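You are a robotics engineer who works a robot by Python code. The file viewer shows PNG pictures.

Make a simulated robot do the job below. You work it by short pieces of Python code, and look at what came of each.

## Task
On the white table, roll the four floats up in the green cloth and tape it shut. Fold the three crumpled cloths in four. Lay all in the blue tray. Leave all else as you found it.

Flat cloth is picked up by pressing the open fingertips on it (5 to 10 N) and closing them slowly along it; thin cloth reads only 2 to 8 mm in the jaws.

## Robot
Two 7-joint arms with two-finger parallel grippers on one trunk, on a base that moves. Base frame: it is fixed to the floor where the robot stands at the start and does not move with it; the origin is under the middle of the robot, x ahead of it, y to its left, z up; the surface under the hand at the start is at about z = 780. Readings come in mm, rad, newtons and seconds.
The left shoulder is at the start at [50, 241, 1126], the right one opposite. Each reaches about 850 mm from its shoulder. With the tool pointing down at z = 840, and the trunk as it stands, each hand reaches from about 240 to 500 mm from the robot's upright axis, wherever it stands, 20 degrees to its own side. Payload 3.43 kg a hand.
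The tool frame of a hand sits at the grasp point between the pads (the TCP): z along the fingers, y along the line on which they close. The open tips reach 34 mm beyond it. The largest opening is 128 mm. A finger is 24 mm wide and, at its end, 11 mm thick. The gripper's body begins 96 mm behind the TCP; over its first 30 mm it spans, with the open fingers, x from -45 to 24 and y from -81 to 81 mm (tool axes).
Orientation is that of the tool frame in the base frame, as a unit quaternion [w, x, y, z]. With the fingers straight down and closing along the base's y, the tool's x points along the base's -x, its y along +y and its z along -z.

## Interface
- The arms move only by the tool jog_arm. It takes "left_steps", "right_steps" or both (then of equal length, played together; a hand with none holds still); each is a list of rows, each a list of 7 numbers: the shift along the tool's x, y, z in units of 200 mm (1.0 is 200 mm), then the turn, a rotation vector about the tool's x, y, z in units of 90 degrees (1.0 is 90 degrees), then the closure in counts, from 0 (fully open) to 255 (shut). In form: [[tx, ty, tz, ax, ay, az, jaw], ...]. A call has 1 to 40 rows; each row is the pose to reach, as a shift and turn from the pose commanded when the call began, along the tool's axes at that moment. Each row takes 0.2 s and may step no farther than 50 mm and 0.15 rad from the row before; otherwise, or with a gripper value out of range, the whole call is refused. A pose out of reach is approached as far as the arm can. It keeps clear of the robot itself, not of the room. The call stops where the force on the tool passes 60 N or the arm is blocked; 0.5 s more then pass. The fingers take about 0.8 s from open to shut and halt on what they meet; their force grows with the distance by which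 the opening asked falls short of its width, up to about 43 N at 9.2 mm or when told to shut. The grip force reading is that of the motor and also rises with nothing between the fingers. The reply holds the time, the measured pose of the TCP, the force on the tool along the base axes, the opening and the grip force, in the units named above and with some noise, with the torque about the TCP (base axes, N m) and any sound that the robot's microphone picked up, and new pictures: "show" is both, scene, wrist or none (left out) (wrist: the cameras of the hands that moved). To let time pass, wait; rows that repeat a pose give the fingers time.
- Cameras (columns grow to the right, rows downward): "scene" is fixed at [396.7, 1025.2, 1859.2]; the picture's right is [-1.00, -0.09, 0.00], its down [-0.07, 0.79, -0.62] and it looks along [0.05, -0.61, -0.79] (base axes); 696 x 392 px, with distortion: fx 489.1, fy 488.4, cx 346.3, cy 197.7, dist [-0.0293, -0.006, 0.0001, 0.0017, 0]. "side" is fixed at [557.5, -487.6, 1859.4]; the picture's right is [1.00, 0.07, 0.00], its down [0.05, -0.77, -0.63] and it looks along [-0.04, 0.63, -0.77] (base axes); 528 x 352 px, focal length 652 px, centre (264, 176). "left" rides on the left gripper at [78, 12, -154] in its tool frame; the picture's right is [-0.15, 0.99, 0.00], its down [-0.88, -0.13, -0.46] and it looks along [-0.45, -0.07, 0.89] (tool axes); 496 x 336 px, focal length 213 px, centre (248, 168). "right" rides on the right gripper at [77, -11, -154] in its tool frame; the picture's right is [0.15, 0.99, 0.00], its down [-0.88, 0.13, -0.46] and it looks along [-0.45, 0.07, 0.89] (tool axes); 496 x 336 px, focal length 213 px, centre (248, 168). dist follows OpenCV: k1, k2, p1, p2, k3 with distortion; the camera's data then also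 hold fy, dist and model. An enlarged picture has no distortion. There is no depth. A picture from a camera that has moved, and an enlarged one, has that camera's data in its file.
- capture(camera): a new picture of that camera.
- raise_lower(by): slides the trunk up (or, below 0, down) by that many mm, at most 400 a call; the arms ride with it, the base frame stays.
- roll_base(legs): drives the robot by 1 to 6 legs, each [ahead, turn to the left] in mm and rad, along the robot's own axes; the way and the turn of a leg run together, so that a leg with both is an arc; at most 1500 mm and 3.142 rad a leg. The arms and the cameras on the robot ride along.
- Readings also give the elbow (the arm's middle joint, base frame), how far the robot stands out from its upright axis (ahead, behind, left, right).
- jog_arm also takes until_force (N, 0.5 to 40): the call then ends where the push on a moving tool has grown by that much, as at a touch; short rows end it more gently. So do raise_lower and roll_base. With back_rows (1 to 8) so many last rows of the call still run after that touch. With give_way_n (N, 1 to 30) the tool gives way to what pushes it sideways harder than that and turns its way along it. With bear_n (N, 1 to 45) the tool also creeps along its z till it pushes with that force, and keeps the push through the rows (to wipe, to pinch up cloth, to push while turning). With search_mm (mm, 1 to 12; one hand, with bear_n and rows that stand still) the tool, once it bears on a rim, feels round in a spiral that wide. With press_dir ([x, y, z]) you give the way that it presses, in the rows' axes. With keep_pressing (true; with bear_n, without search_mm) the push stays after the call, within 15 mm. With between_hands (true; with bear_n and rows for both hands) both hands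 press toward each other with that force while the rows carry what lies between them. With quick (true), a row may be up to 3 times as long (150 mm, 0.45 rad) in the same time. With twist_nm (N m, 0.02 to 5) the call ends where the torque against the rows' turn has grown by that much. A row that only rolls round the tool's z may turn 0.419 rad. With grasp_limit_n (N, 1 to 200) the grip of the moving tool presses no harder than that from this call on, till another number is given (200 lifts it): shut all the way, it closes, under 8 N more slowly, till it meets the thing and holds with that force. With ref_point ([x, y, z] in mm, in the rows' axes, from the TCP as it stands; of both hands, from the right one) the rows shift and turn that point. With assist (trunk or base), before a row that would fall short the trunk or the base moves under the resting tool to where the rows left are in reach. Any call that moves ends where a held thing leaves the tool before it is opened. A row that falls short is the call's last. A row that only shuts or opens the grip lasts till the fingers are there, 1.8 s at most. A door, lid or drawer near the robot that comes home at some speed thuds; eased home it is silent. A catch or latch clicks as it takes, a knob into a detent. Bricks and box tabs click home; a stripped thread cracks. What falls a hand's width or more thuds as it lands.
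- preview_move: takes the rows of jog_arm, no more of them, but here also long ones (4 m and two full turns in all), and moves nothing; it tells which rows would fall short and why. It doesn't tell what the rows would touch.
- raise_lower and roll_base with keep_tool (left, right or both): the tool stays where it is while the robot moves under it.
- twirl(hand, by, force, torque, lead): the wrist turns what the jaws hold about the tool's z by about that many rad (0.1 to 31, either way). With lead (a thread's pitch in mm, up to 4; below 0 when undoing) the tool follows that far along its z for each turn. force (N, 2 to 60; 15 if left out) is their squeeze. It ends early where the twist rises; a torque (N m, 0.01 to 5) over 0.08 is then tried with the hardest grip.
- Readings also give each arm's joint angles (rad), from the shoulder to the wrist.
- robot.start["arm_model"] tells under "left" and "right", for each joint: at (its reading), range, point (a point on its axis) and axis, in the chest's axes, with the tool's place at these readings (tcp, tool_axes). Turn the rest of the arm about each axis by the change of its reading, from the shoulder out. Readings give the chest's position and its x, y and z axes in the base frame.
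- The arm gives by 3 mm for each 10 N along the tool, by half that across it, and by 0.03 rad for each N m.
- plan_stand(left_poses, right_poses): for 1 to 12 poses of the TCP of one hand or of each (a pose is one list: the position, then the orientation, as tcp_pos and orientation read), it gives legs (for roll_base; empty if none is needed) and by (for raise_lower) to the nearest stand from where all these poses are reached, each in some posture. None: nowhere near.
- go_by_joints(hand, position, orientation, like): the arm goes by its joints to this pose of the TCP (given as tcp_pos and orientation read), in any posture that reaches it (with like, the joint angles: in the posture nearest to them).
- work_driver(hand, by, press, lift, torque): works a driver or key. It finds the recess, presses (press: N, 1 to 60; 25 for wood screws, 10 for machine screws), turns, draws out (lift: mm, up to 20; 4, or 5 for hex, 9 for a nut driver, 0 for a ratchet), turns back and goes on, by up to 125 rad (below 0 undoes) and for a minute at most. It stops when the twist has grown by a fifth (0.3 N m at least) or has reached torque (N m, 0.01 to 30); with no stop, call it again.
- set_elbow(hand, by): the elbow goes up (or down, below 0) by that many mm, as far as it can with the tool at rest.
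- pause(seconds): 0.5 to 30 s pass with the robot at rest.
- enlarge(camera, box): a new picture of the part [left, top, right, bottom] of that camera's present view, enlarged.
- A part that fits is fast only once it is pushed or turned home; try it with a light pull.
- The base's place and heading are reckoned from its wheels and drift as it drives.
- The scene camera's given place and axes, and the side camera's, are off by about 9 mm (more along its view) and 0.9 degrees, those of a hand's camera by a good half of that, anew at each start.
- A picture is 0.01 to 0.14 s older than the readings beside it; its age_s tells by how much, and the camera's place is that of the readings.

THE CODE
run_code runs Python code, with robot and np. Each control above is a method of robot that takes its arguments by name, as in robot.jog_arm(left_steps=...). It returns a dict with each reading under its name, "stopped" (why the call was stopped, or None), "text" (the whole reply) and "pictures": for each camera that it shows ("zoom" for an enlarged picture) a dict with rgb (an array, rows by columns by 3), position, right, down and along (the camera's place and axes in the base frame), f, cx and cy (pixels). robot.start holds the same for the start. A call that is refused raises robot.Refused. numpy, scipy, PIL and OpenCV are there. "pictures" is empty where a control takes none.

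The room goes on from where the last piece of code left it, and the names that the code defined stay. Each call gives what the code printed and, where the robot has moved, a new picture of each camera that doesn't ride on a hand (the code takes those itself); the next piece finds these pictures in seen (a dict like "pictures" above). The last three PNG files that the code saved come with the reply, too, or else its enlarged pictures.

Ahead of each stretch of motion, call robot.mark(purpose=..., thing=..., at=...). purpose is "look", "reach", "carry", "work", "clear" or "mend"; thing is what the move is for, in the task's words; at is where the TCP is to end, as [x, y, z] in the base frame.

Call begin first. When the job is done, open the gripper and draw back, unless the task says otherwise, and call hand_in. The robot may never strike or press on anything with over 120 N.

Request:
begin()

```text
The code runs in /workdir/runs/start0.
time_s: 0.0
left_tcp_pos: [315.8, 347.0, 1100.8]
left_orientation: [0.0, 0.0, 1.0, 0.0]
left_wrist_force: [0.0, 0.0, 0.0]
left_wrist_torque: [0.0, 0.0, 0.0]
left_width: 128.0
left_grasp_force: 0.1
left_joint angles: [0.059, 2.142, 0.365, 2.033, 2.271, -1.648, 0.581]
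left_elbow: [58.0, 498.0, 1301.0]
right_tcp_pos: [298.6, 60.8, 1096.1]
right_orientation: [0.0, 0.0, 1.0, 0.002]
right_wrist_force: [0.0, 0.0, 0.0]
right_wrist_torque: [0.0, 0.0, 0.0]
right_width: 128.0
right_grasp_force: 0.2
right_joint angles: [2.007, 0.03, -1.314, 1.658, -1.101, 1.772, -1.407]
right_elbow: [329.0, -231.0, 1262.0]
trunk travel left (down, up): [-298.0, 103.0]
robot x, y, heading: [-3.1, 0.9, 0.003]
stands out: [390.0, 280.0, 570.0, 300.0]
chest position: [-0.0, 0.0, 1126.3]
chest axes: [[1.0, 0.0, 0.0], [0.0, 1.0, 0.0], [0.0, 0.0, 1.0]]
at 0 s; pictures: scene, side
```

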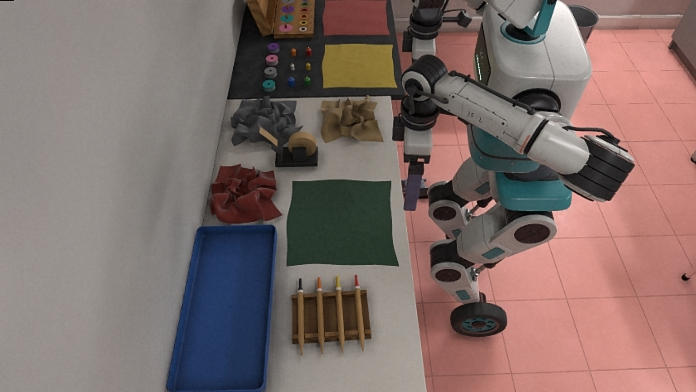

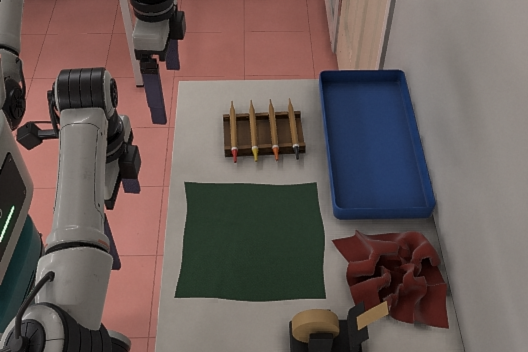

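```python
import json
def show(d, ind=0):
    for k,v in d.items():
        if isinstance(v,dict):
            print(' '*ind+k+':'); show(v,ind+2)
        elif isinstance(v,np.ndarray) and v.size>50:
            print(' '*ind+k, v.shape)
        else: print(' '*ind+k, v)
show(robot.start)
print([m for m in dir(robot) if not m.startswith('_')])
```

```text
stopped None
text time_s: 0.0
left_tcp_pos: [315.8, 347.0, 1100.8]
left_orientation: [0.0, 0.0, 1.0, 0.0]
left_wrist_force: [0.0, 0.0, 0.0]
left_wrist_torque: [0.0, 0.0, 0.0]
left_width: 128.0
left_grasp_force: 0.1
left_joint angles: [0.059, 2.142, 0.365, 2.033, 2.271, -1.648, 0.581]
left_elbow: [58.0, 498.0, 1301.0]
right_tcp_pos: [298.6, 60.8, 1096.1]
right_orientation: [0.0, 0.0, 1.0, 0.002]
right_wrist_force: [0.0, 0.0, 0.0]
right_wrist_torque: [0.0, 0.0, 0.0]
right_width: 128.0
right_grasp_force: 0.2
right_joint angles: [2.007, 0.03, -1.314, 1.658, -1.101, 1.772, -1.407]
right_elbow: [329.0, -231.0, 1262.0]
trunk travel left (down, up): [-298.0, 103.0]
robot x, y, heading: [-3.1, 0.9, 0.003]
stands out: [390.0, 280.0, 570.0, 300.0]
chest position: [-0.0, 0.0, 1126.3]
chest axes: [[1.0, 0.0, 0.0], [0.0, 1.0, 0.0], [0.0, 0.0, 1.0]]
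time_s 0.0
left_tcp_pos [315.8, 347.0, 1100.8]
left_orientation [0.0, 0.0, 1.0, 0.0]
left_wrist_force [0.0, 0.0, 0.0]
left_wrist_torque [0.0, 0.0, 0.0]
left_width 128.0
left_grasp_force 0.1
left_joint angles [0.059, 2.142, 0.365, 2.033, 2.271, -1.648, 0.581]
left_elbow [58.0, 498.0, 1301.0]
right_tcp_pos [298.6, 60.8, 1096.1]
right_orientation [0.0, 0.0, 1.0, 0.002]
right_wrist_force [0.0, 0.0, 0.0]
right_wrist_torque [0.0, 0.0, 0.0]
right_width 128.0
right_grasp_force 0.2
right_joint angles [2.007, 0.03, -1.314, 1.658, -1.101, 1.772, -1.407]
right_elbow [329.0, -231.0, 1262.0]
trunk travel left (down, up) [-298.0, 103.0]
robot x, y, heading [-3.1, 0.9, 0.003]
stands out [390.0, 280.0, 570.0, 300.0]
chest position [-0.0, 0.0, 1126.3]
chest axes [[1.0, 0.0, 0.0], [0.0, 1.0, 0.0], [0.0, 0.0, 1.0]]
pictures:
  scene:
    position [ 396.7 1025.2 1859.2]
    right [-0.9963 -0.0863  0.    ]
    down [-0.0681  0.7853 -0.6154]
    along [ 0.0531 -0.6131 -0.7882]
    f 489.1
    cx 346.3
    cy 197.7
    fy 488.4
    dist [-0.0293 -0.006   0.0001  0.0017  0.    ]
    model radial
    age_s 0.092
    rgb (392, 696, 3)
  right:
    position [ 221.7   48.2 1250.2]
    right [-0.1457  0.9894  0.0048]
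    down [0.8812 0.1276 0.4552]
    along [ 0.4498  0.0705 -0.8904]
    f 212.9
    cx 248.0
    cy 168.0
    age_s 0.105
    rgb (336, 496, 3)
  left:
    position [ 237.7  358.1 1254.7]
    right [0.1474 0.9891 0.001 ]
    down [ 0.8808 -0.1317  0.4549]
    along [ 0.4501 -0.0662 -0.8905]
    f 212.9
    cx 248.0
    cy 168.0
    age_s 0.082
    rgb (336, 496, 3)
  side:
    position [ 557.5 -487.6 1859.4]
    right [0.9976 0.0692 0.    ]
    down [ 0.0535 -0.7707 -0.6349]
    along [-0.044   0.6334 -0.7726]
    f 651.8
    cx 264.0
    cy 176.0
    age_s 0.091
    rgb (352, 528, 3)
arm_model:
  left:
    at [0.05952, 2.14222, 0.3646, 2.03278, 2.27015, -1.64794, 0.58154]
    range [[-1.15192, 2.96706], [-0.40143, 2.56563], [-2.56563, 2.56563], [0.03491, 2.51327], [-2.86234, 2.86234], [-2.00713, 2.00713], [-3.00197, 3.00197]]
    point [[50.0, 176.7, 0.0], [50.0, 241.1, 0.0], [47.0, 319.4, 50.2], [58.3, 498.0, 174.5], [145.9, 458.8, 194.7], [315.8, 347.1, 210.5], [315.8, 347.1, 155.5]]
    axis [[0.0, -1.0, 0.0], [0.9982, 0.0, 0.0595], [0.0322, -0.8411, -0.5399], [0.4028, 0.5053, -0.7632], [-0.8332, 0.5475, -0.0773], [-0.5492, -0.8357, 0.0003], [0.0, 0.0003, 1.0]]
    slides [False, False, False, False, False, False, False]
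    tcp [315.8, 347.0, -25.5]
    tool_axes [[-1.0, -0.0002, 0.0], [-0.0002, 1.0, -0.0003], [0.0, -0.0003, -1.0]]
  right:
    at [2.00765, 0.02897, -1.31458, 1.65894, -1.102, 1.77221, -1.40604]
    range [[-1.15192, 2.96706], [-0.40143, 2.56563], [-2.56563, 2.56563], [0.03491, 2.51327], [-2.86234, 2.86234], [-2.00713, 2.00713], [-3.00197, 3.00197]]
    point [[50.0, -176.8, 0.0], [50.0, -241.2, 0.0], [134.2, -243.9, 39.3], [329.1, -230.8, 135.9], [331.6, -137.0, 164.3], [298.7, 60.0, 205.8], [298.7, 60.2, 150.8]]
    axis [[0.0, -1.0, 0.0], [0.4231, 0.0, -0.9061], [0.9057, -0.029, 0.4229], [-0.4159, -0.2533, 0.8734], [-0.1611, 0.9658, 0.2034], [-0.9864, -0.1645, -0.0001], [-0.0005, 0.0034, -1.0]]
    slides [False, False, False, False, False, False, False]
    tcp [298.6, 60.8, -30.2]
    tool_axes [[-1.0, -0.0005, 0.0005], [-0.0005, 1.0, 0.0034], [-0.0005, 0.0034, -1.0]]
['Refused', 'start']
at 0 s; pictures: none, as the robot has not moved
```

```python
from PIL import Image
def save(p,name,scale=1):
    im=Image.fromarray(p['rgb'] if isinstance(p,dict) else p)
    if scale!=1: im=im.resize((int(im.width*scale),int(im.height*scale)),Image.LANCZOS)
    im.save(name)
r=robot.enlarge(camera='scene',box=[200,85,400,235]); z1=r['pictures']['zoom']; save(z1,'z1.png'); print(r['text']); show(z1)
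r=robot.enlarge(camera='scene',box=[250,115,330,175]); z2=r['pictures']['zoom']; save(z2,'z2.png')
r=robot.enlarge(camera='scene',box=[270,255,410,365]); z3=r['pictures']['zoom']; save(z3,'z3.png')
```

```text
2.58 times; it has an f, cx and cy of its own
position [ 396.7 1025.2 1859.2]
right [-0.9963 -0.0863  0.    ]
down [-0.0681  0.7853 -0.6154]
along [ 0.0531 -0.6131 -0.7882]
f 1261.9
cx 468.5
cy 292.6
age_s 0.092
rgb (390, 696, 3)
at 0 s; pictures: z1.png, z2.png, z3.png
```

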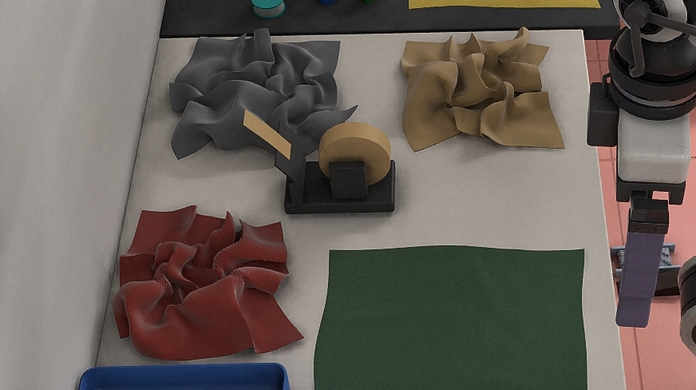

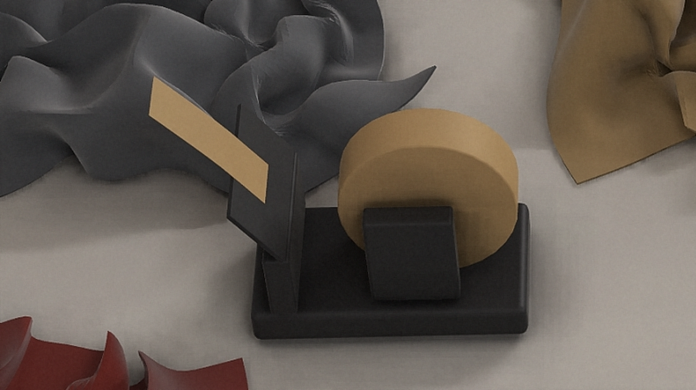

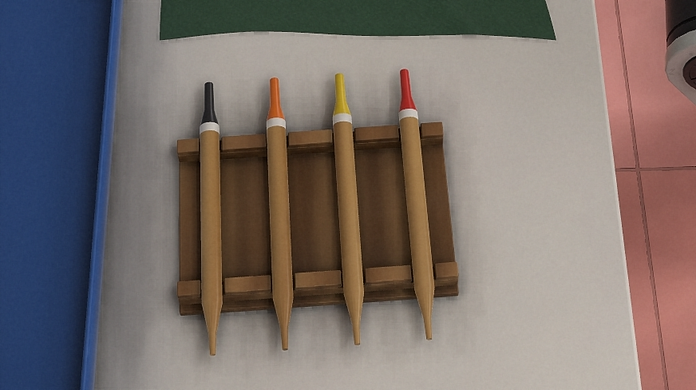

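```python
r=robot.enlarge(camera='side',box=[270,270,410,352]); z4=r['pictures']['zoom']; save(z4,'z4.png')
r=robot.enlarge(camera='side',box=[160,60,460,260]); z5=r['pictures']['zoom']; save(z5,'z5.png')
a=robot.start['pictures']
save(np.concatenate([a['left']['rgb'],a['right']['rgb']],1),'w.png',1.5)
```

```text
at 0 s; pictures: z4.png, z5.png, w.png
```

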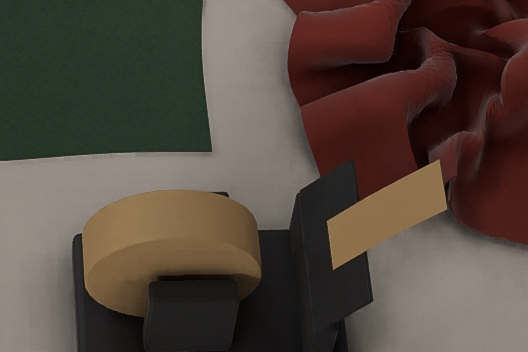

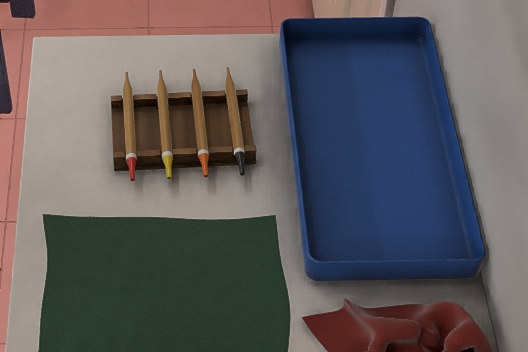

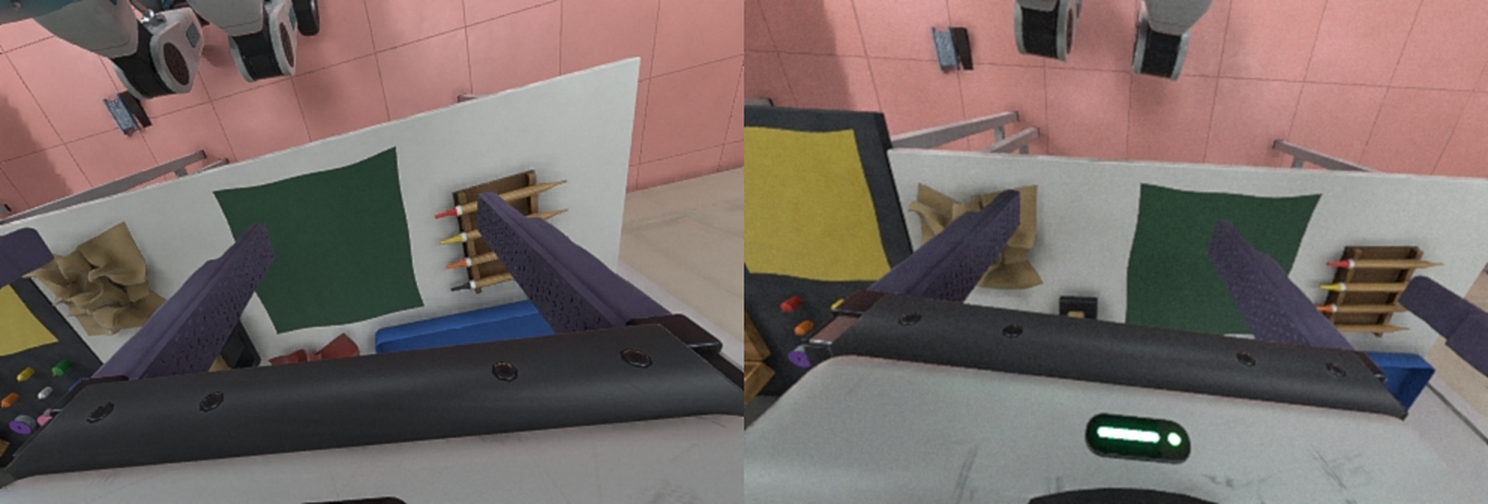

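```python
import cv2
from PIL import ImageDraw
from scipy.spatial.transform import Rotation as Rot, Slerp
def ray(p,u,v):
    fy=p.get('fy',p['f'])
    x=(u-p['cx'])/p['f']; y=(v-p['cy'])/fy
    if 'dist' in p and p['dist'] is not None:
        K=np.array([[p['f'],0,p['cx']],[0,fy,p['cy']],[0,0,1.]])
        x,y=cv2.undistortPoints(np.array([[[u,v]]],float),K,np.array(p['dist'],float))[0,0]
    d=x*np.array(p['right'])+y*np.array(p['down'])+np.array(p['along'])
    return np.array(p['position'],float), d/np.linalg.norm(d)
def onz(p,u,v,z=780):
    o,d=ray(p,u,v); return o+d*(z-o[2])/d[2]
def proj(p,P):
    P=np.asarray(P,float); q=P-np.array(p['position'])
    Z=q@np.array(p['along']); x=q@np.array(p['right'])/Z; y=q@np.array(p['down'])/Z
    if 'dist' in p and p['dist'] is not None:
        k1,k2,p1,p2,k3=p['dist']; r2=x*x+y*y; g=1+k1*r2+k2*r2*r2+k3*r2**3
        x,y=x*g+2*p1*x*y+p2*(r2+2*x*x), y*g+p1*(r2+2*y*y)+2*p2*x*y
    u=x*p['f']+p['cx']; v=y*p.get('fy',p['f'])+p['cy']
    u=np.where(Z>0,u,-1e4)
    return np.stack([u,v],-1)
def tri(*obs):
    A=np.zeros((3,3)); b=np.zeros(3); R=[]
    for p,u,v in obs:
        o,d=ray(p,u,v); M=np.eye(3)-np.outer(d,d); A+=M; b+=M@o; R.append((o,M))
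    X=np.linalg.solve(A,b)
    return X, [round(float(np.linalg.norm(M@(X-o))),1) for o,M in R]
def ortho(p,x0,x1,y0,y1,z=780,s=1.5,grid=50,gain=1.0):
    # picture: up = +x, left = +y
    W=int((y1-y0)*s); H=int((x1-x0)*s)
    yy=y1-(np.arange(W)+.5)/s; xx=x1-(np.arange(H)+.5)/s
    Y,X=np.meshgrid(yy,xx); P=np.stack([X,Y,np.full_like(X,z)],-1)
    uv=proj(p,P).astype(np.float32)
    im=cv2.remap(p['rgb'],uv[...,0]-0.5,uv[...,1]-0.5,cv2.INTER_CUBIC)
    if gain!=1: im=(255*(im/255.)**(1/gain)).astype(np.uint8)
    im=Image.fromarray(im); d=ImageDraw.Draw(im,'RGBA')
    if grid:
        for x in range(int(np.ceil(x0/grid))*grid,int(x1)+1,grid):
            d.line([(0,(x1-x)*s),(W,(x1-x)*s)],fill=(255,255,255,60)); d.text((2,(x1-x)*s+1),str(x),fill=(255,255,0,255))
        for y in range(int(np.ceil(y0/grid))*grid,int(y1)+1,grid):
            d.line([((y1-y)*s,0),((y1-y)*s,H)],fill=(255,255,255,60)); d.text(((y1-y)*s+2,1),str(y),fill=(255,255,0,255))
    return np.array(im)
S0=robot.start['pictures']
zs=robot.enlarge(camera='scene',box=[150,80,440,392])['pictures']['zoom']
save(ortho(zs,250,950,-550,750,s=1.1),'o1.png')
save(ortho(S0['side'],250,950,-550,750,s=1.1),'o2.png')
print('green corners')
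for a,b in [((292.5,181),(325,299)),((391.5,181),(175,297.5)),((398.5,266),(184.5,182)),((286,266),(317,183))]:
    print(tri((S0['scene'],*a),(S0['side'],*b)), onz(S0['scene'],*a), onz(S0['side'],*b))
print('tape')
for a,b in [((154,76),(446,210)),((149,114),(440,159)),((269,166),(334,270)),((265,203),(327,221))]:
    print(tri((z2,*a),(z4,*b)))
print('float tips')
for a,b in [((404,70),(132,180)),((339,74),(169,179)),((274,79),(206,177)),((209,83),(242,175)),((429,339),(127,72)),((358,344),(161,70)),((285,349),(195,69)),((212,354),(228,67))]:
    print(tri((z3,*a),(z5,*b)))
```

```text
green corners
(array([632.02313509, 121.77576446, 759.94477149]), [1.3, 1.3]) [629.00009023 138.26322062 780.        ] [629.41671563 110.43986985 780.        ]
(array([346.4712612 , 101.98507416, 765.58695876]), [2.0, 2.0]) [345.17682482 113.72898969 780.        ] [351.24606291  94.27584637 780.        ]
(array([321.32792954, 383.02149941, 762.52017485]), [3.4, 3.4]) [319.22822121 392.67240507 780.        ] [328.45296865 369.13895494 780.        ]
(array([608.82893806, 404.32655217, 756.72903215]), [2.0, 2.0]) [602.36069281 417.37535269 780.        ] [609.69980943 385.9121094  780.        ]
tape
(array([728.56003037,  31.73899407, 884.53726205]), [1.8, 1.8])
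(array([726.46180727,  56.07544727, 885.30629224]), [1.2, 1.2])
(array([685.10001817,  27.67833057, 828.32548635]), [0.9, 0.9])
(array([682.49607409,  51.63819864, 829.11934264]), [1.1, 1.1])
float tips
(array([427.58879954, 429.19819853, 782.640619  ]), [3.0, 3.0])
(array([473.1167688 , 435.34013052, 780.95074683]), [2.9, 2.9])
(array([518.629426  , 442.61344563, 779.85917141]), [2.9, 2.9])
(array([563.59313767, 449.38944862, 779.3792747 ]), [2.4, 2.4])
(array([399.62020736, 620.76943617, 780.63645745]), [5.4, 5.4])
(array([444.75162349, 627.7685087 , 780.3968212 ]), [5.6, 5.6])
(array([490.60560923, 634.32110308, 778.80498747]), [5.2, 5.2])
(array([535.74568569, 641.36423278, 778.65600045]), [4.3, 4.3])
at 0 s; pictures: o1.png, o2.png
```

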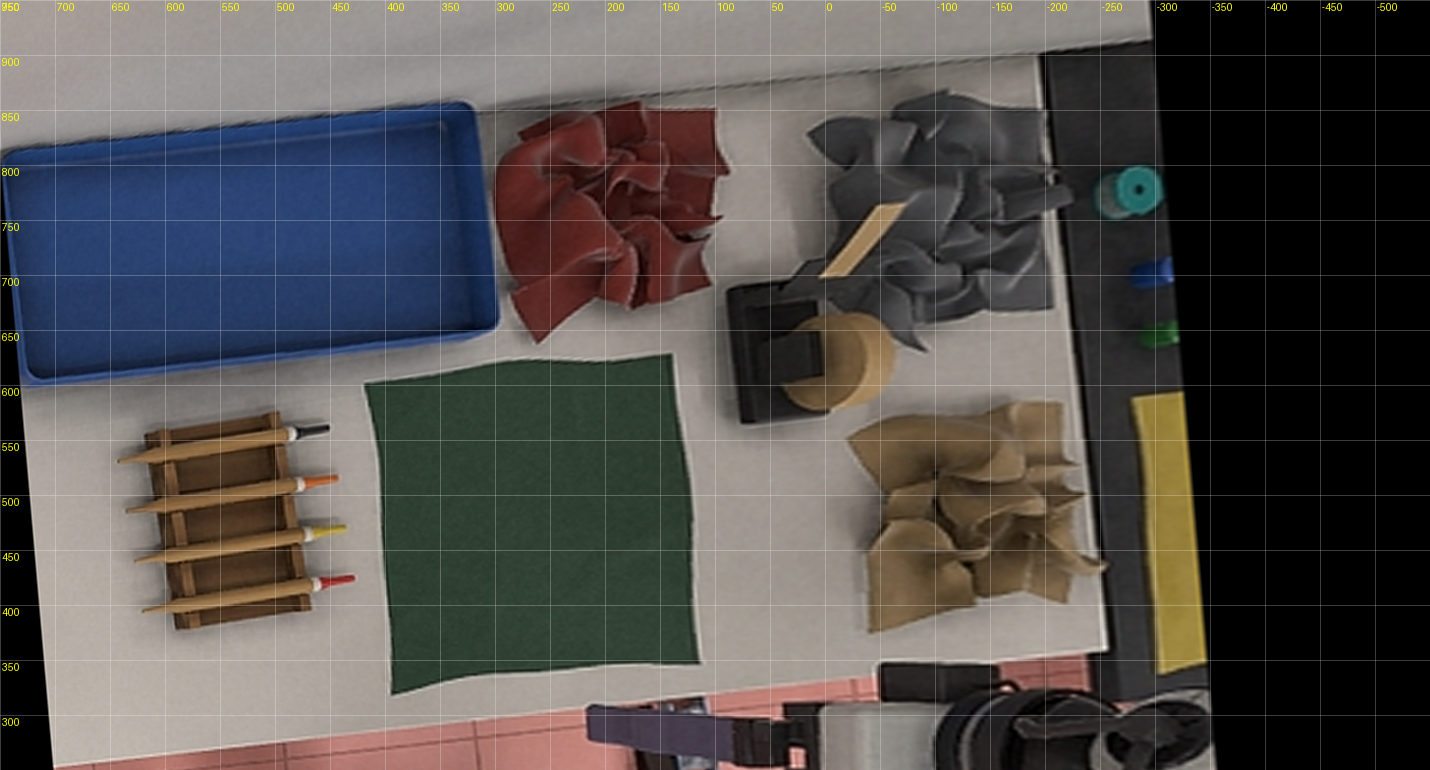

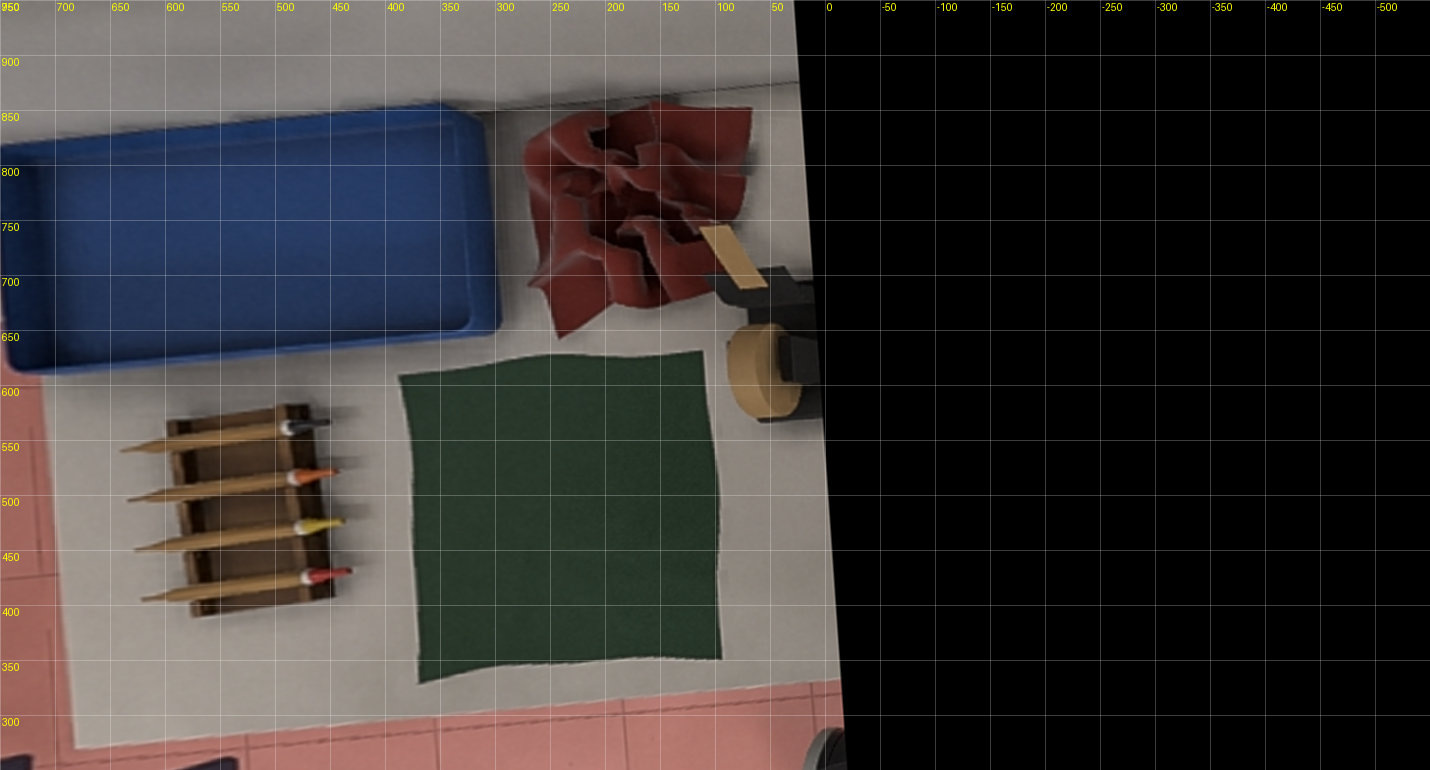

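```python
def zoom(cam,box):
    return robot.enlarge(camera=cam,box=[int(b) for b in box])['pictures']['zoom']
def gam(im,g=1.5):
    im=im['rgb'] if isinstance(im,dict) else im
    return (255*(im/255.)**(1/g)).astype(np.uint8)
zr=zoom('scene',[190,160,306,228]); zg=zoom('scene',[210,90,326,156]); zt=zoom('scene',[295,88,411,154])
save(gam(zr),'a.png',1.6); save(gam(zg),'b.png',1.6); save(gam(zt),'c.png',1.6)
```

```text
at 0 s; pictures: a.png, b.png, c.png
```

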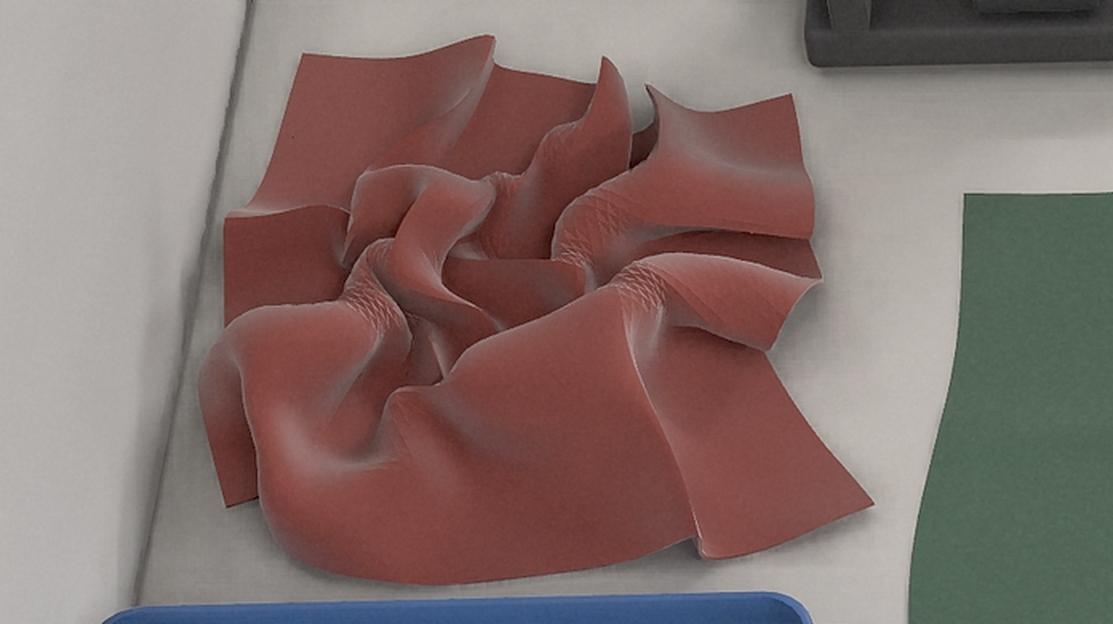

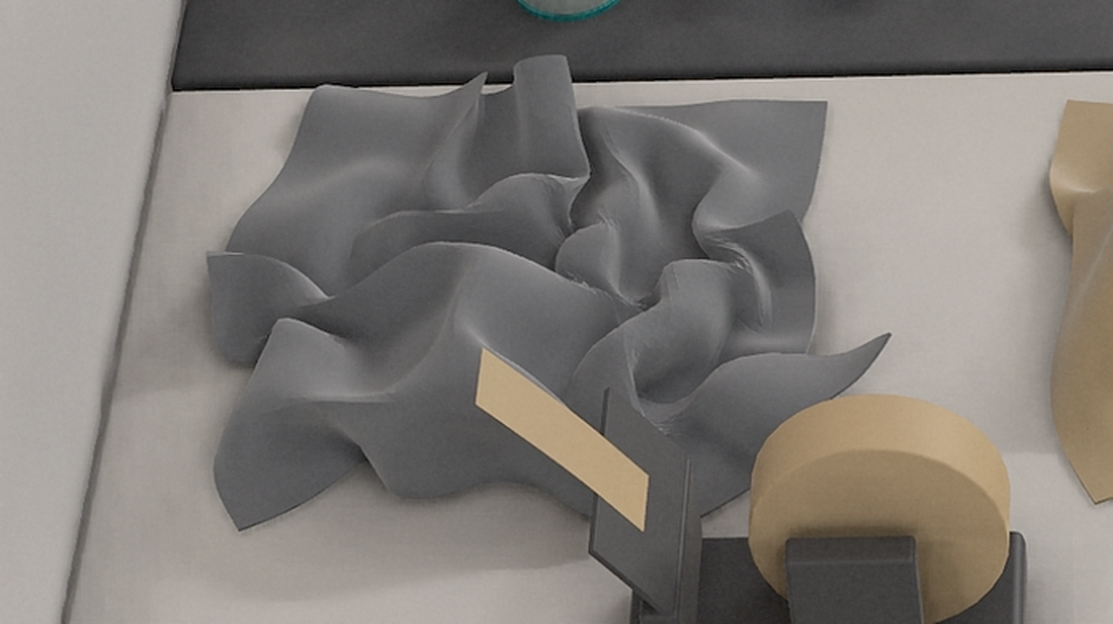

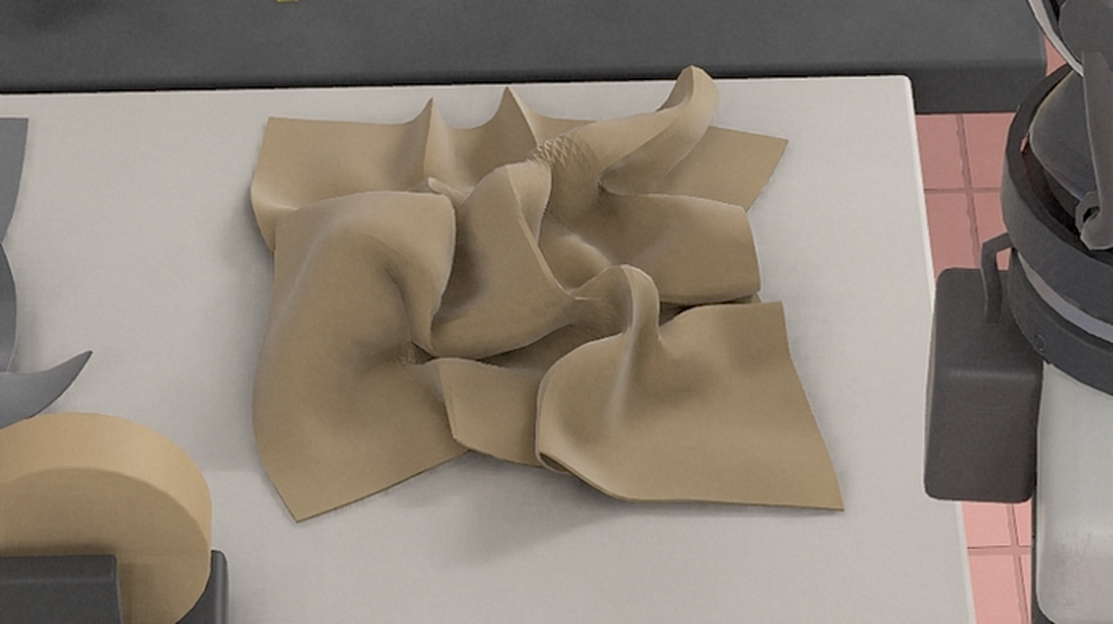

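```python
wl=zoom('left',[120,60,400,250]); wr=zoom('right',[240,100,490,250]); wr2=zoom('right',[80,80,260,230])
def tick(p,scale=2,g=1.3,step=50):
    im=Image.fromarray(gam(p,g)); im=im.resize((int(im.width*scale),int(im.height*scale)),Image.LANCZOS)
    return np.array(im)
save(tick(wl,2.5),'a.png'); save(tick(wr,2.5),'b.png'); save(tick(wr2,2.5),'c.png')
print(wl['rgb'].shape,wr['rgb'].shape,wr2['rgb'].shape)
```

```text
(336, 496, 3) (336, 496, 3) (336, 496, 3)
at 0 s; pictures: a.png, b.png, c.png
```

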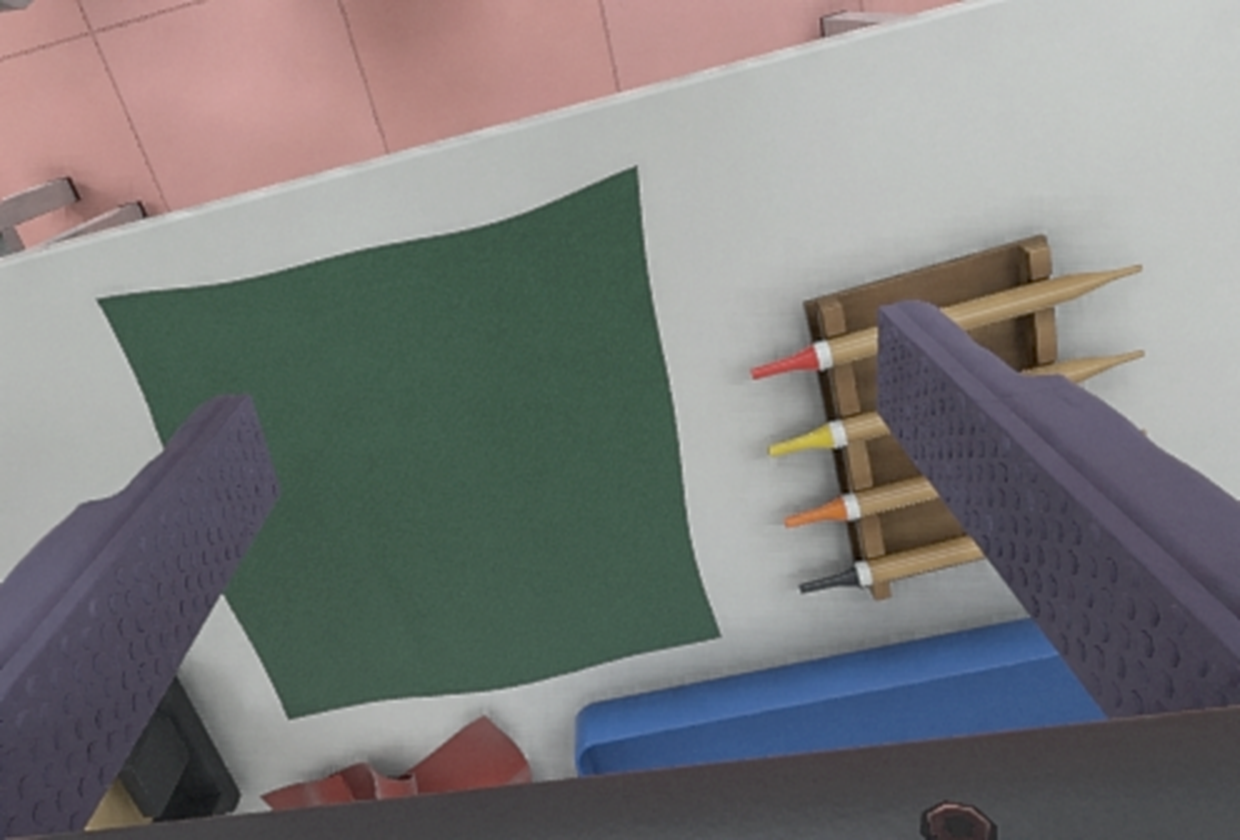

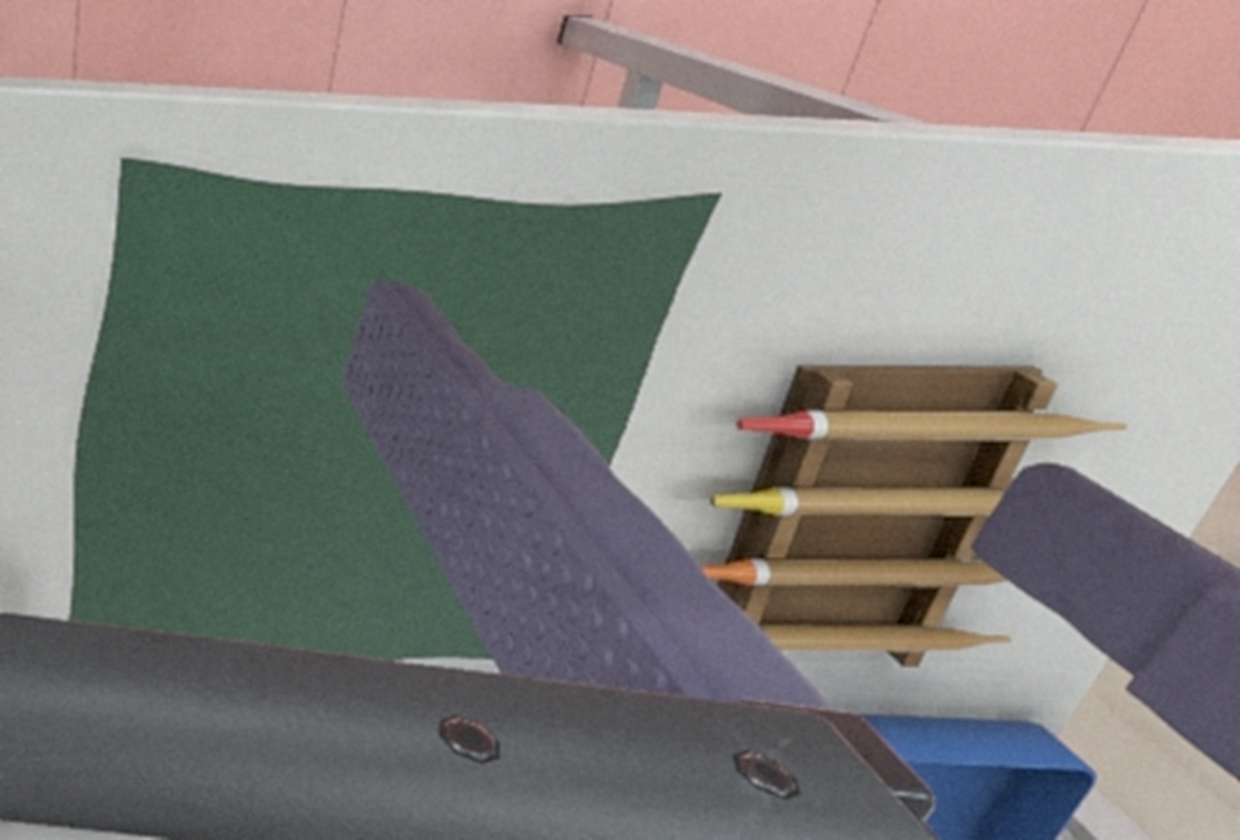

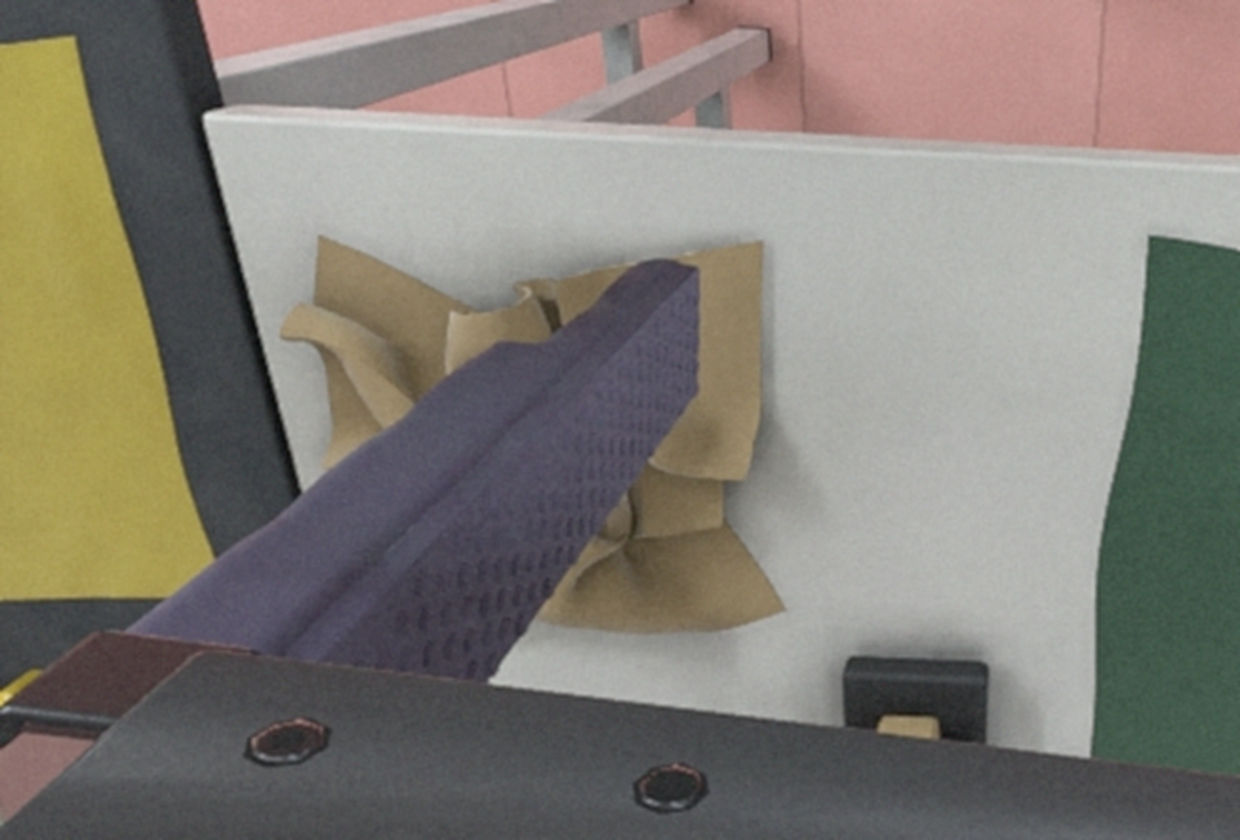

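```python
from scipy.optimize import least_squares
zs2=zoom('scene',[270,170,420,280]); zd2=zoom('side',[160,170,345,310])
def green_corners(p):
    im=p['rgb'].astype(float); im=cv2.resize(im,None,fx=4,fy=4,interpolation=cv2.INTER_CUBIC)
    m=((im[...,1]-im[...,0]>8)&(im[...,1]-im[...,2]>3)&(im.sum(-1)<300)).astype(np.uint8)
    m=cv2.morphologyEx(m,cv2.MORPH_OPEN,np.ones((3,3)))
    c=max(cv2.findContours(m,cv2.RETR_EXTERNAL,cv2.CHAIN_APPROX_NONE)[0],key=cv2.contourArea)[:,0]
    return [(c[np.argmax(c@np.array(d))]+.5)/4 for d in [(-1,-1),(1,-1),(1,1),(-1,1)]]
gs=green_corners(zs2); gd=green_corners(zd2); print(gs,gd)
OBS=[]  # cam, pic, id, u, v, sigma(px of that pic)
def ob(cam,p,i,u,v,sc=1,sig=1.5): OBS.append((cam,p,i,u/sc,v/sc,sig))
for i,g in zip(['gFR','gNR','gNL','gFL'],gs): ob('scene',zs2,i,*g)
for i,g in zip(['gNL','gFL','gFR','gNR'],gd): ob('side',zd2,i,*g)
for i,g in zip(['gNR','gNL','gFL','gFR'],[(96,298),(638,165),(721,637),(288,719)]): ob('left',wl,i,*g,2.5,1)
for i,g in zip(['gNR','gNL'],[(121,157),(722,192)]): ob('right',wr,i,*g,2.5,1)
for k,(a,b) in enumerate([((404,70),(132,180)),((339,74),(169,179)),((274,79),(206,177)),((209,83),(242,175)),((429,339),(127,72)),((358,344),(161,70)),((285,349),(195,69)),((212,354),(228,67))]):
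    ob('scene',z3,'f%d'%k,*a); ob('side',z5,'f%d'%k,*b,1,1)
for k,g in {0:(753,374),1:(770,451),2:(786,523),3:(801,589),4:(1141,268),5:(1144,353)}.items(): ob('left',wl,'f%d'%k,*g,2.5,1)
for k,g in {0:(739,424),1:(712,499),4:(1125,426),7:(1010,638)}.items(): ob('right',wr,'f%d'%k,*g,2.5,1)
for k,(a,b) in enumerate([((154,76),(446,210)),((149,114),(440,159)),((269,166),(334,270)),((265,203),(327,221))]):
    ob('scene',z2,'t%d'%k,*a,1,2); ob('side',z4,'t%d'%k,*b)
for i,a,b in [('tanNR',(788,139),(319,235)),('tanNL',(844,510),(763,240)),('tanFL',(298,521),(786,610)),('tabNR',(909,76),(205,115))]:
    ob('scene',zt,i,*a,1.6,2); ob('right',wr2,i,*b,2.5,1.5)
ob('scene',zr,'redNL',875,504,1.6,2); ob('left',wl,'redNL',486,715,2.5,1); ob('side',z5,'redNL',302,317)
ob('side',z5,'tabNL',33,37); ob('left',S0['left'],'tabNL',640,57,1.5,1)
FLAT={'gFR':2,'gNR':2,'gNL':2,'gFL':2,'tabNR':0,'tabNL':0,'tanNR':2,'tanFL':2,'redNL':2}
CAMS=['scene','side','left','right']
def corr(p,c):
    R=np.stack([p['right'],p['down'],p['along']],1).astype(float)
    u,_,vt=np.linalg.svd(R); R=u@vt
    R2=R@Rot.from_rotvec(c[:3]).as_matrix(); q=dict(p)
    q['position']=np.array(p['position'])+R@c[3:6]; q['right'],q['down'],q['along']=R2.T
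    return q
KNOWN={}
def bundle(OBS,verbose=True,zprior=(775,20)):
    ids=sorted({o[2] for o in OBS}); X0=[]
    for i in ids:
        oo=[(o[1],o[3],o[4]) for o in OBS if o[2]==i]
        X0.append(KNOWN[i][0] if i in KNOWN else (tri(*oo)[0] if len(oo)>1 else onz(*oo[0],770)))
    x0=np.r_[np.zeros(24),770,np.ravel(X0)]
    def res(x):
        C=x[:24].reshape(4,6); P=x[25:].reshape(-1,3); r=[]
        for cam,p,i,u,v,s in OBS:
            r+=list((proj(corr(p,C[CAMS.index(cam)]),P[ids.index(i)])-[u,v])/s)
        for k in range(4):
            g=1 if k<2 else .55
            r+=list(C[k,:3]/np.radians(.55*g))+list(C[k,3:]/(np.array([5,5,8])*g))
        for i,h in FLAT.items():
            if i in ids: r.append((P[ids.index(i),2]-x[24]-h)/1.)
        for i,(X,s) in KNOWN.items():
            if i in ids: r+=list((P[ids.index(i)]-X)/s)
        r.append((x[24]-zprior[0])/zprior[1])
        return np.array(r)
    s=least_squares(res,x0,x_scale=np.r_[np.tile([.01]*3+[5]*3,4),np.ones(len(x0)-24)*5],loss='soft_l1')
    C=s.x[:24].reshape(4,6); P=dict(zip(ids,s.x[25:].reshape(-1,3)))
    if verbose:
        cov=np.linalg.inv(s.jac.T@s.jac)
        print('zt',s.x[24],np.sqrt(cov[24,24]),'cost',s.cost)
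        for k in range(4): print(CAMS[k],np.degrees(C[k,:3]).round(2),C[k,3:].round(1))
        rr=res(s.x)
        for n,o in enumerate(OBS):
            if np.abs(rr[2*n:2*n+2]).max()>1.5: print('out',o[0],o[2],rr[2*n:2*n+2].round(1))
    return dict(zip(CAMS,C)),P,s.x[24]
np.set_printoptions(suppress=True,precision=2,linewidth=160)
CC,PT,ZT=bundle(OBS)
for k,v in PT.items(): print(k,v.round(1))
```

```text
[array([164.125,  40.125]), array([510.375,  38.875]), array([537.875, 340.125]), array([141.625, 340.125])] [array([93.875, 30.625]), array([424.375,  32.625]), array([447.125, 322.375]), array([ 69.375, 320.125])]
zt 769.8110258838734 5.515579401655599 cost 14.14994991578282
scene [-0.    0.2   0.68] [-0.7 -2.6  3.8]
side [ 0.38 -0.25 -0.23] [-1.9 -0.2 -6. ]
left [ 0.34  0.49 -0.02] [ 0.8 -0.7 10.7]
right [-0.03 -0.18 -0.22] [ 0.4  0.6 -3.5]
out side redNL [0.1 1.8]
f0 [423.  431.6 793.7]
f1 [468.1 438.  792.9]
f2 [513.4 444.8 792.6]
f3 [558.  451.4 792.8]
f4 [395.7 621.8 794. ]
f5 [440.3 628.5 794.3]
f6 [485.8 634.9 793.7]
f7 [530.6 641.7 794.1]
gFL [601.2 406.4 771.3]
gFR [624.8 125.7 771.4]
gNL [316.7 386.4 771.5]
gNR [341.7 105.1 771.9]
redNL [635.3 252.3 775.1]
t0 [720.8  34.  894.1]
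t1 [718.8  58.4 895. ]
t2 [677.9  30.3 837.8]
t3 [675.2  54.2 838.8]
tabNL [252.7 707.9 769.9]
tabNR [ 350.4 -270.3  769.9]
tanFL [546.4 -33.3 771.6]
tanNL [367.6 -51.5 770.8]
tanNR [ 392.4 -231.3  771.9]
at 0 s; pictures: 014_zoom.png, 015_zoom.png
```

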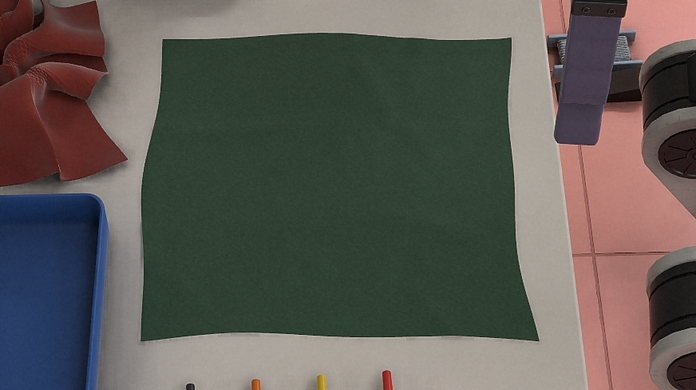

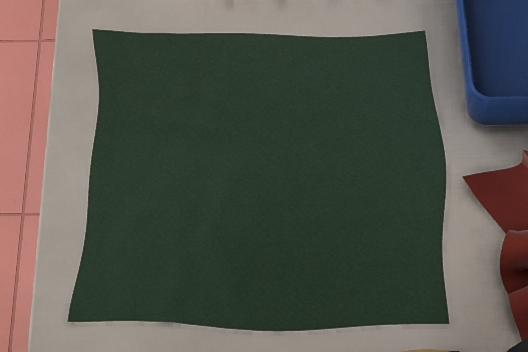

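```python
AM=robot.start['arm_model']
def fk(h,q,full=False):
    m=AM[h]; R=np.eye(3); t=np.zeros(3); pts=[]; axs=[]
    for i in range(7):
        a=np.array(m['axis'][i]); a=a/np.linalg.norm(a); p=np.array(m['point'][i])
        pts.append(R@p+t); axs.append(R@a)
        Ri=Rot.from_rotvec(a*(q[i]-m['at'][i])).as_matrix()
        t=t+R@(p-Ri@p); R=R@Ri
    P=R@np.array(m['tcp'])+t; Rt=R@np.array(m['tool_axes']).T
    return (P,Rt,np.array(pts),np.array(axs)) if full else (P,Rt)
def ik(h,P,R,q0,it=60):
    lo,hi=np.array(AM[h]['range']).T; q=np.array(q0,float)
    for k in range(it):
        p,r,pts,axs=fk(h,q,True)
        e=np.r_[(P-p)/300,Rot.from_matrix(R@r.T).as_rotvec()]
        if np.linalg.norm(e)<1e-3: break
        J=np.r_[np.cross(axs,p-pts).T/300,axs.T]
        w=np.ones(7)
        for _ in range(2):
            Jw=J*w; dq=w*(Jw.T@np.linalg.solve(Jw@Jw.T+2e-3*np.eye(6),e))
            w=np.where(((q>=hi-.021)&(dq>0))|((q<=lo+.021)&(dq<0)),0,w)
        dq*=min(1,.4/np.abs(dq).max()); q=np.clip(q+dq,lo+.02,hi-.02)
    return q,np.linalg.norm(e)
def Rz(a): return Rot.from_euler('z',a,degrees=True).as_matrix()
def Ry(a): return Rot.from_euler('y',a,degrees=True).as_matrix()
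def Rx(a): return Rot.from_euler('x',a,degrees=True).as_matrix()
RD=np.diag([-1.,1,-1])
def q2R(q): return Rot.from_quat([q[1],q[2],q[3],q[0]]).as_matrix()
def R2q(R): x=Rot.from_matrix(R).as_quat(); return [float(x[3]),float(x[0]),float(x[1]),float(x[2])]
# robot body as the scene camera sees it
zb=zoom('scene',[380,0,660,350]); save(gam(zb,1.3),'a.png',2)
sc=corr(S0['scene'],CC['scene'])
im=Image.fromarray(gam(zb,1.3)).resize((1392,784),Image.LANCZOS); d=ImageDraw.Draw(im); zc=corr(zb,CC['scene'])
for z in (600,770,900,1126):
    for x in (0,100,150,200):
        u,v=proj(zc,[x,0,z])*2; d.ellipse([u-3,v-3,u+3,v+3],fill='yellow'); d.text((u+4,v),f'{x},{z}',fill='blue')
im.save('a.png')
r=robot.plan_stand(left_poses=[[477,320,810]+R2q(Rz(-85)@RD)],right_poses=[[487,190,810]+R2q(Rz(95)@RD)]); print(r)
```

```text
{'stopped': None, 'text': 'legs: [[0.0, 0.464], [167.7, 0.0], [0.0, -0.464]]\nby: 0.0', 'legs': [[0.0, 0.464], [167.7, 0.0], [0.0, -0.464]], 'by': 0.0, 'pictures': {}}
at 0 s; pictures: scene, side, a.png
```

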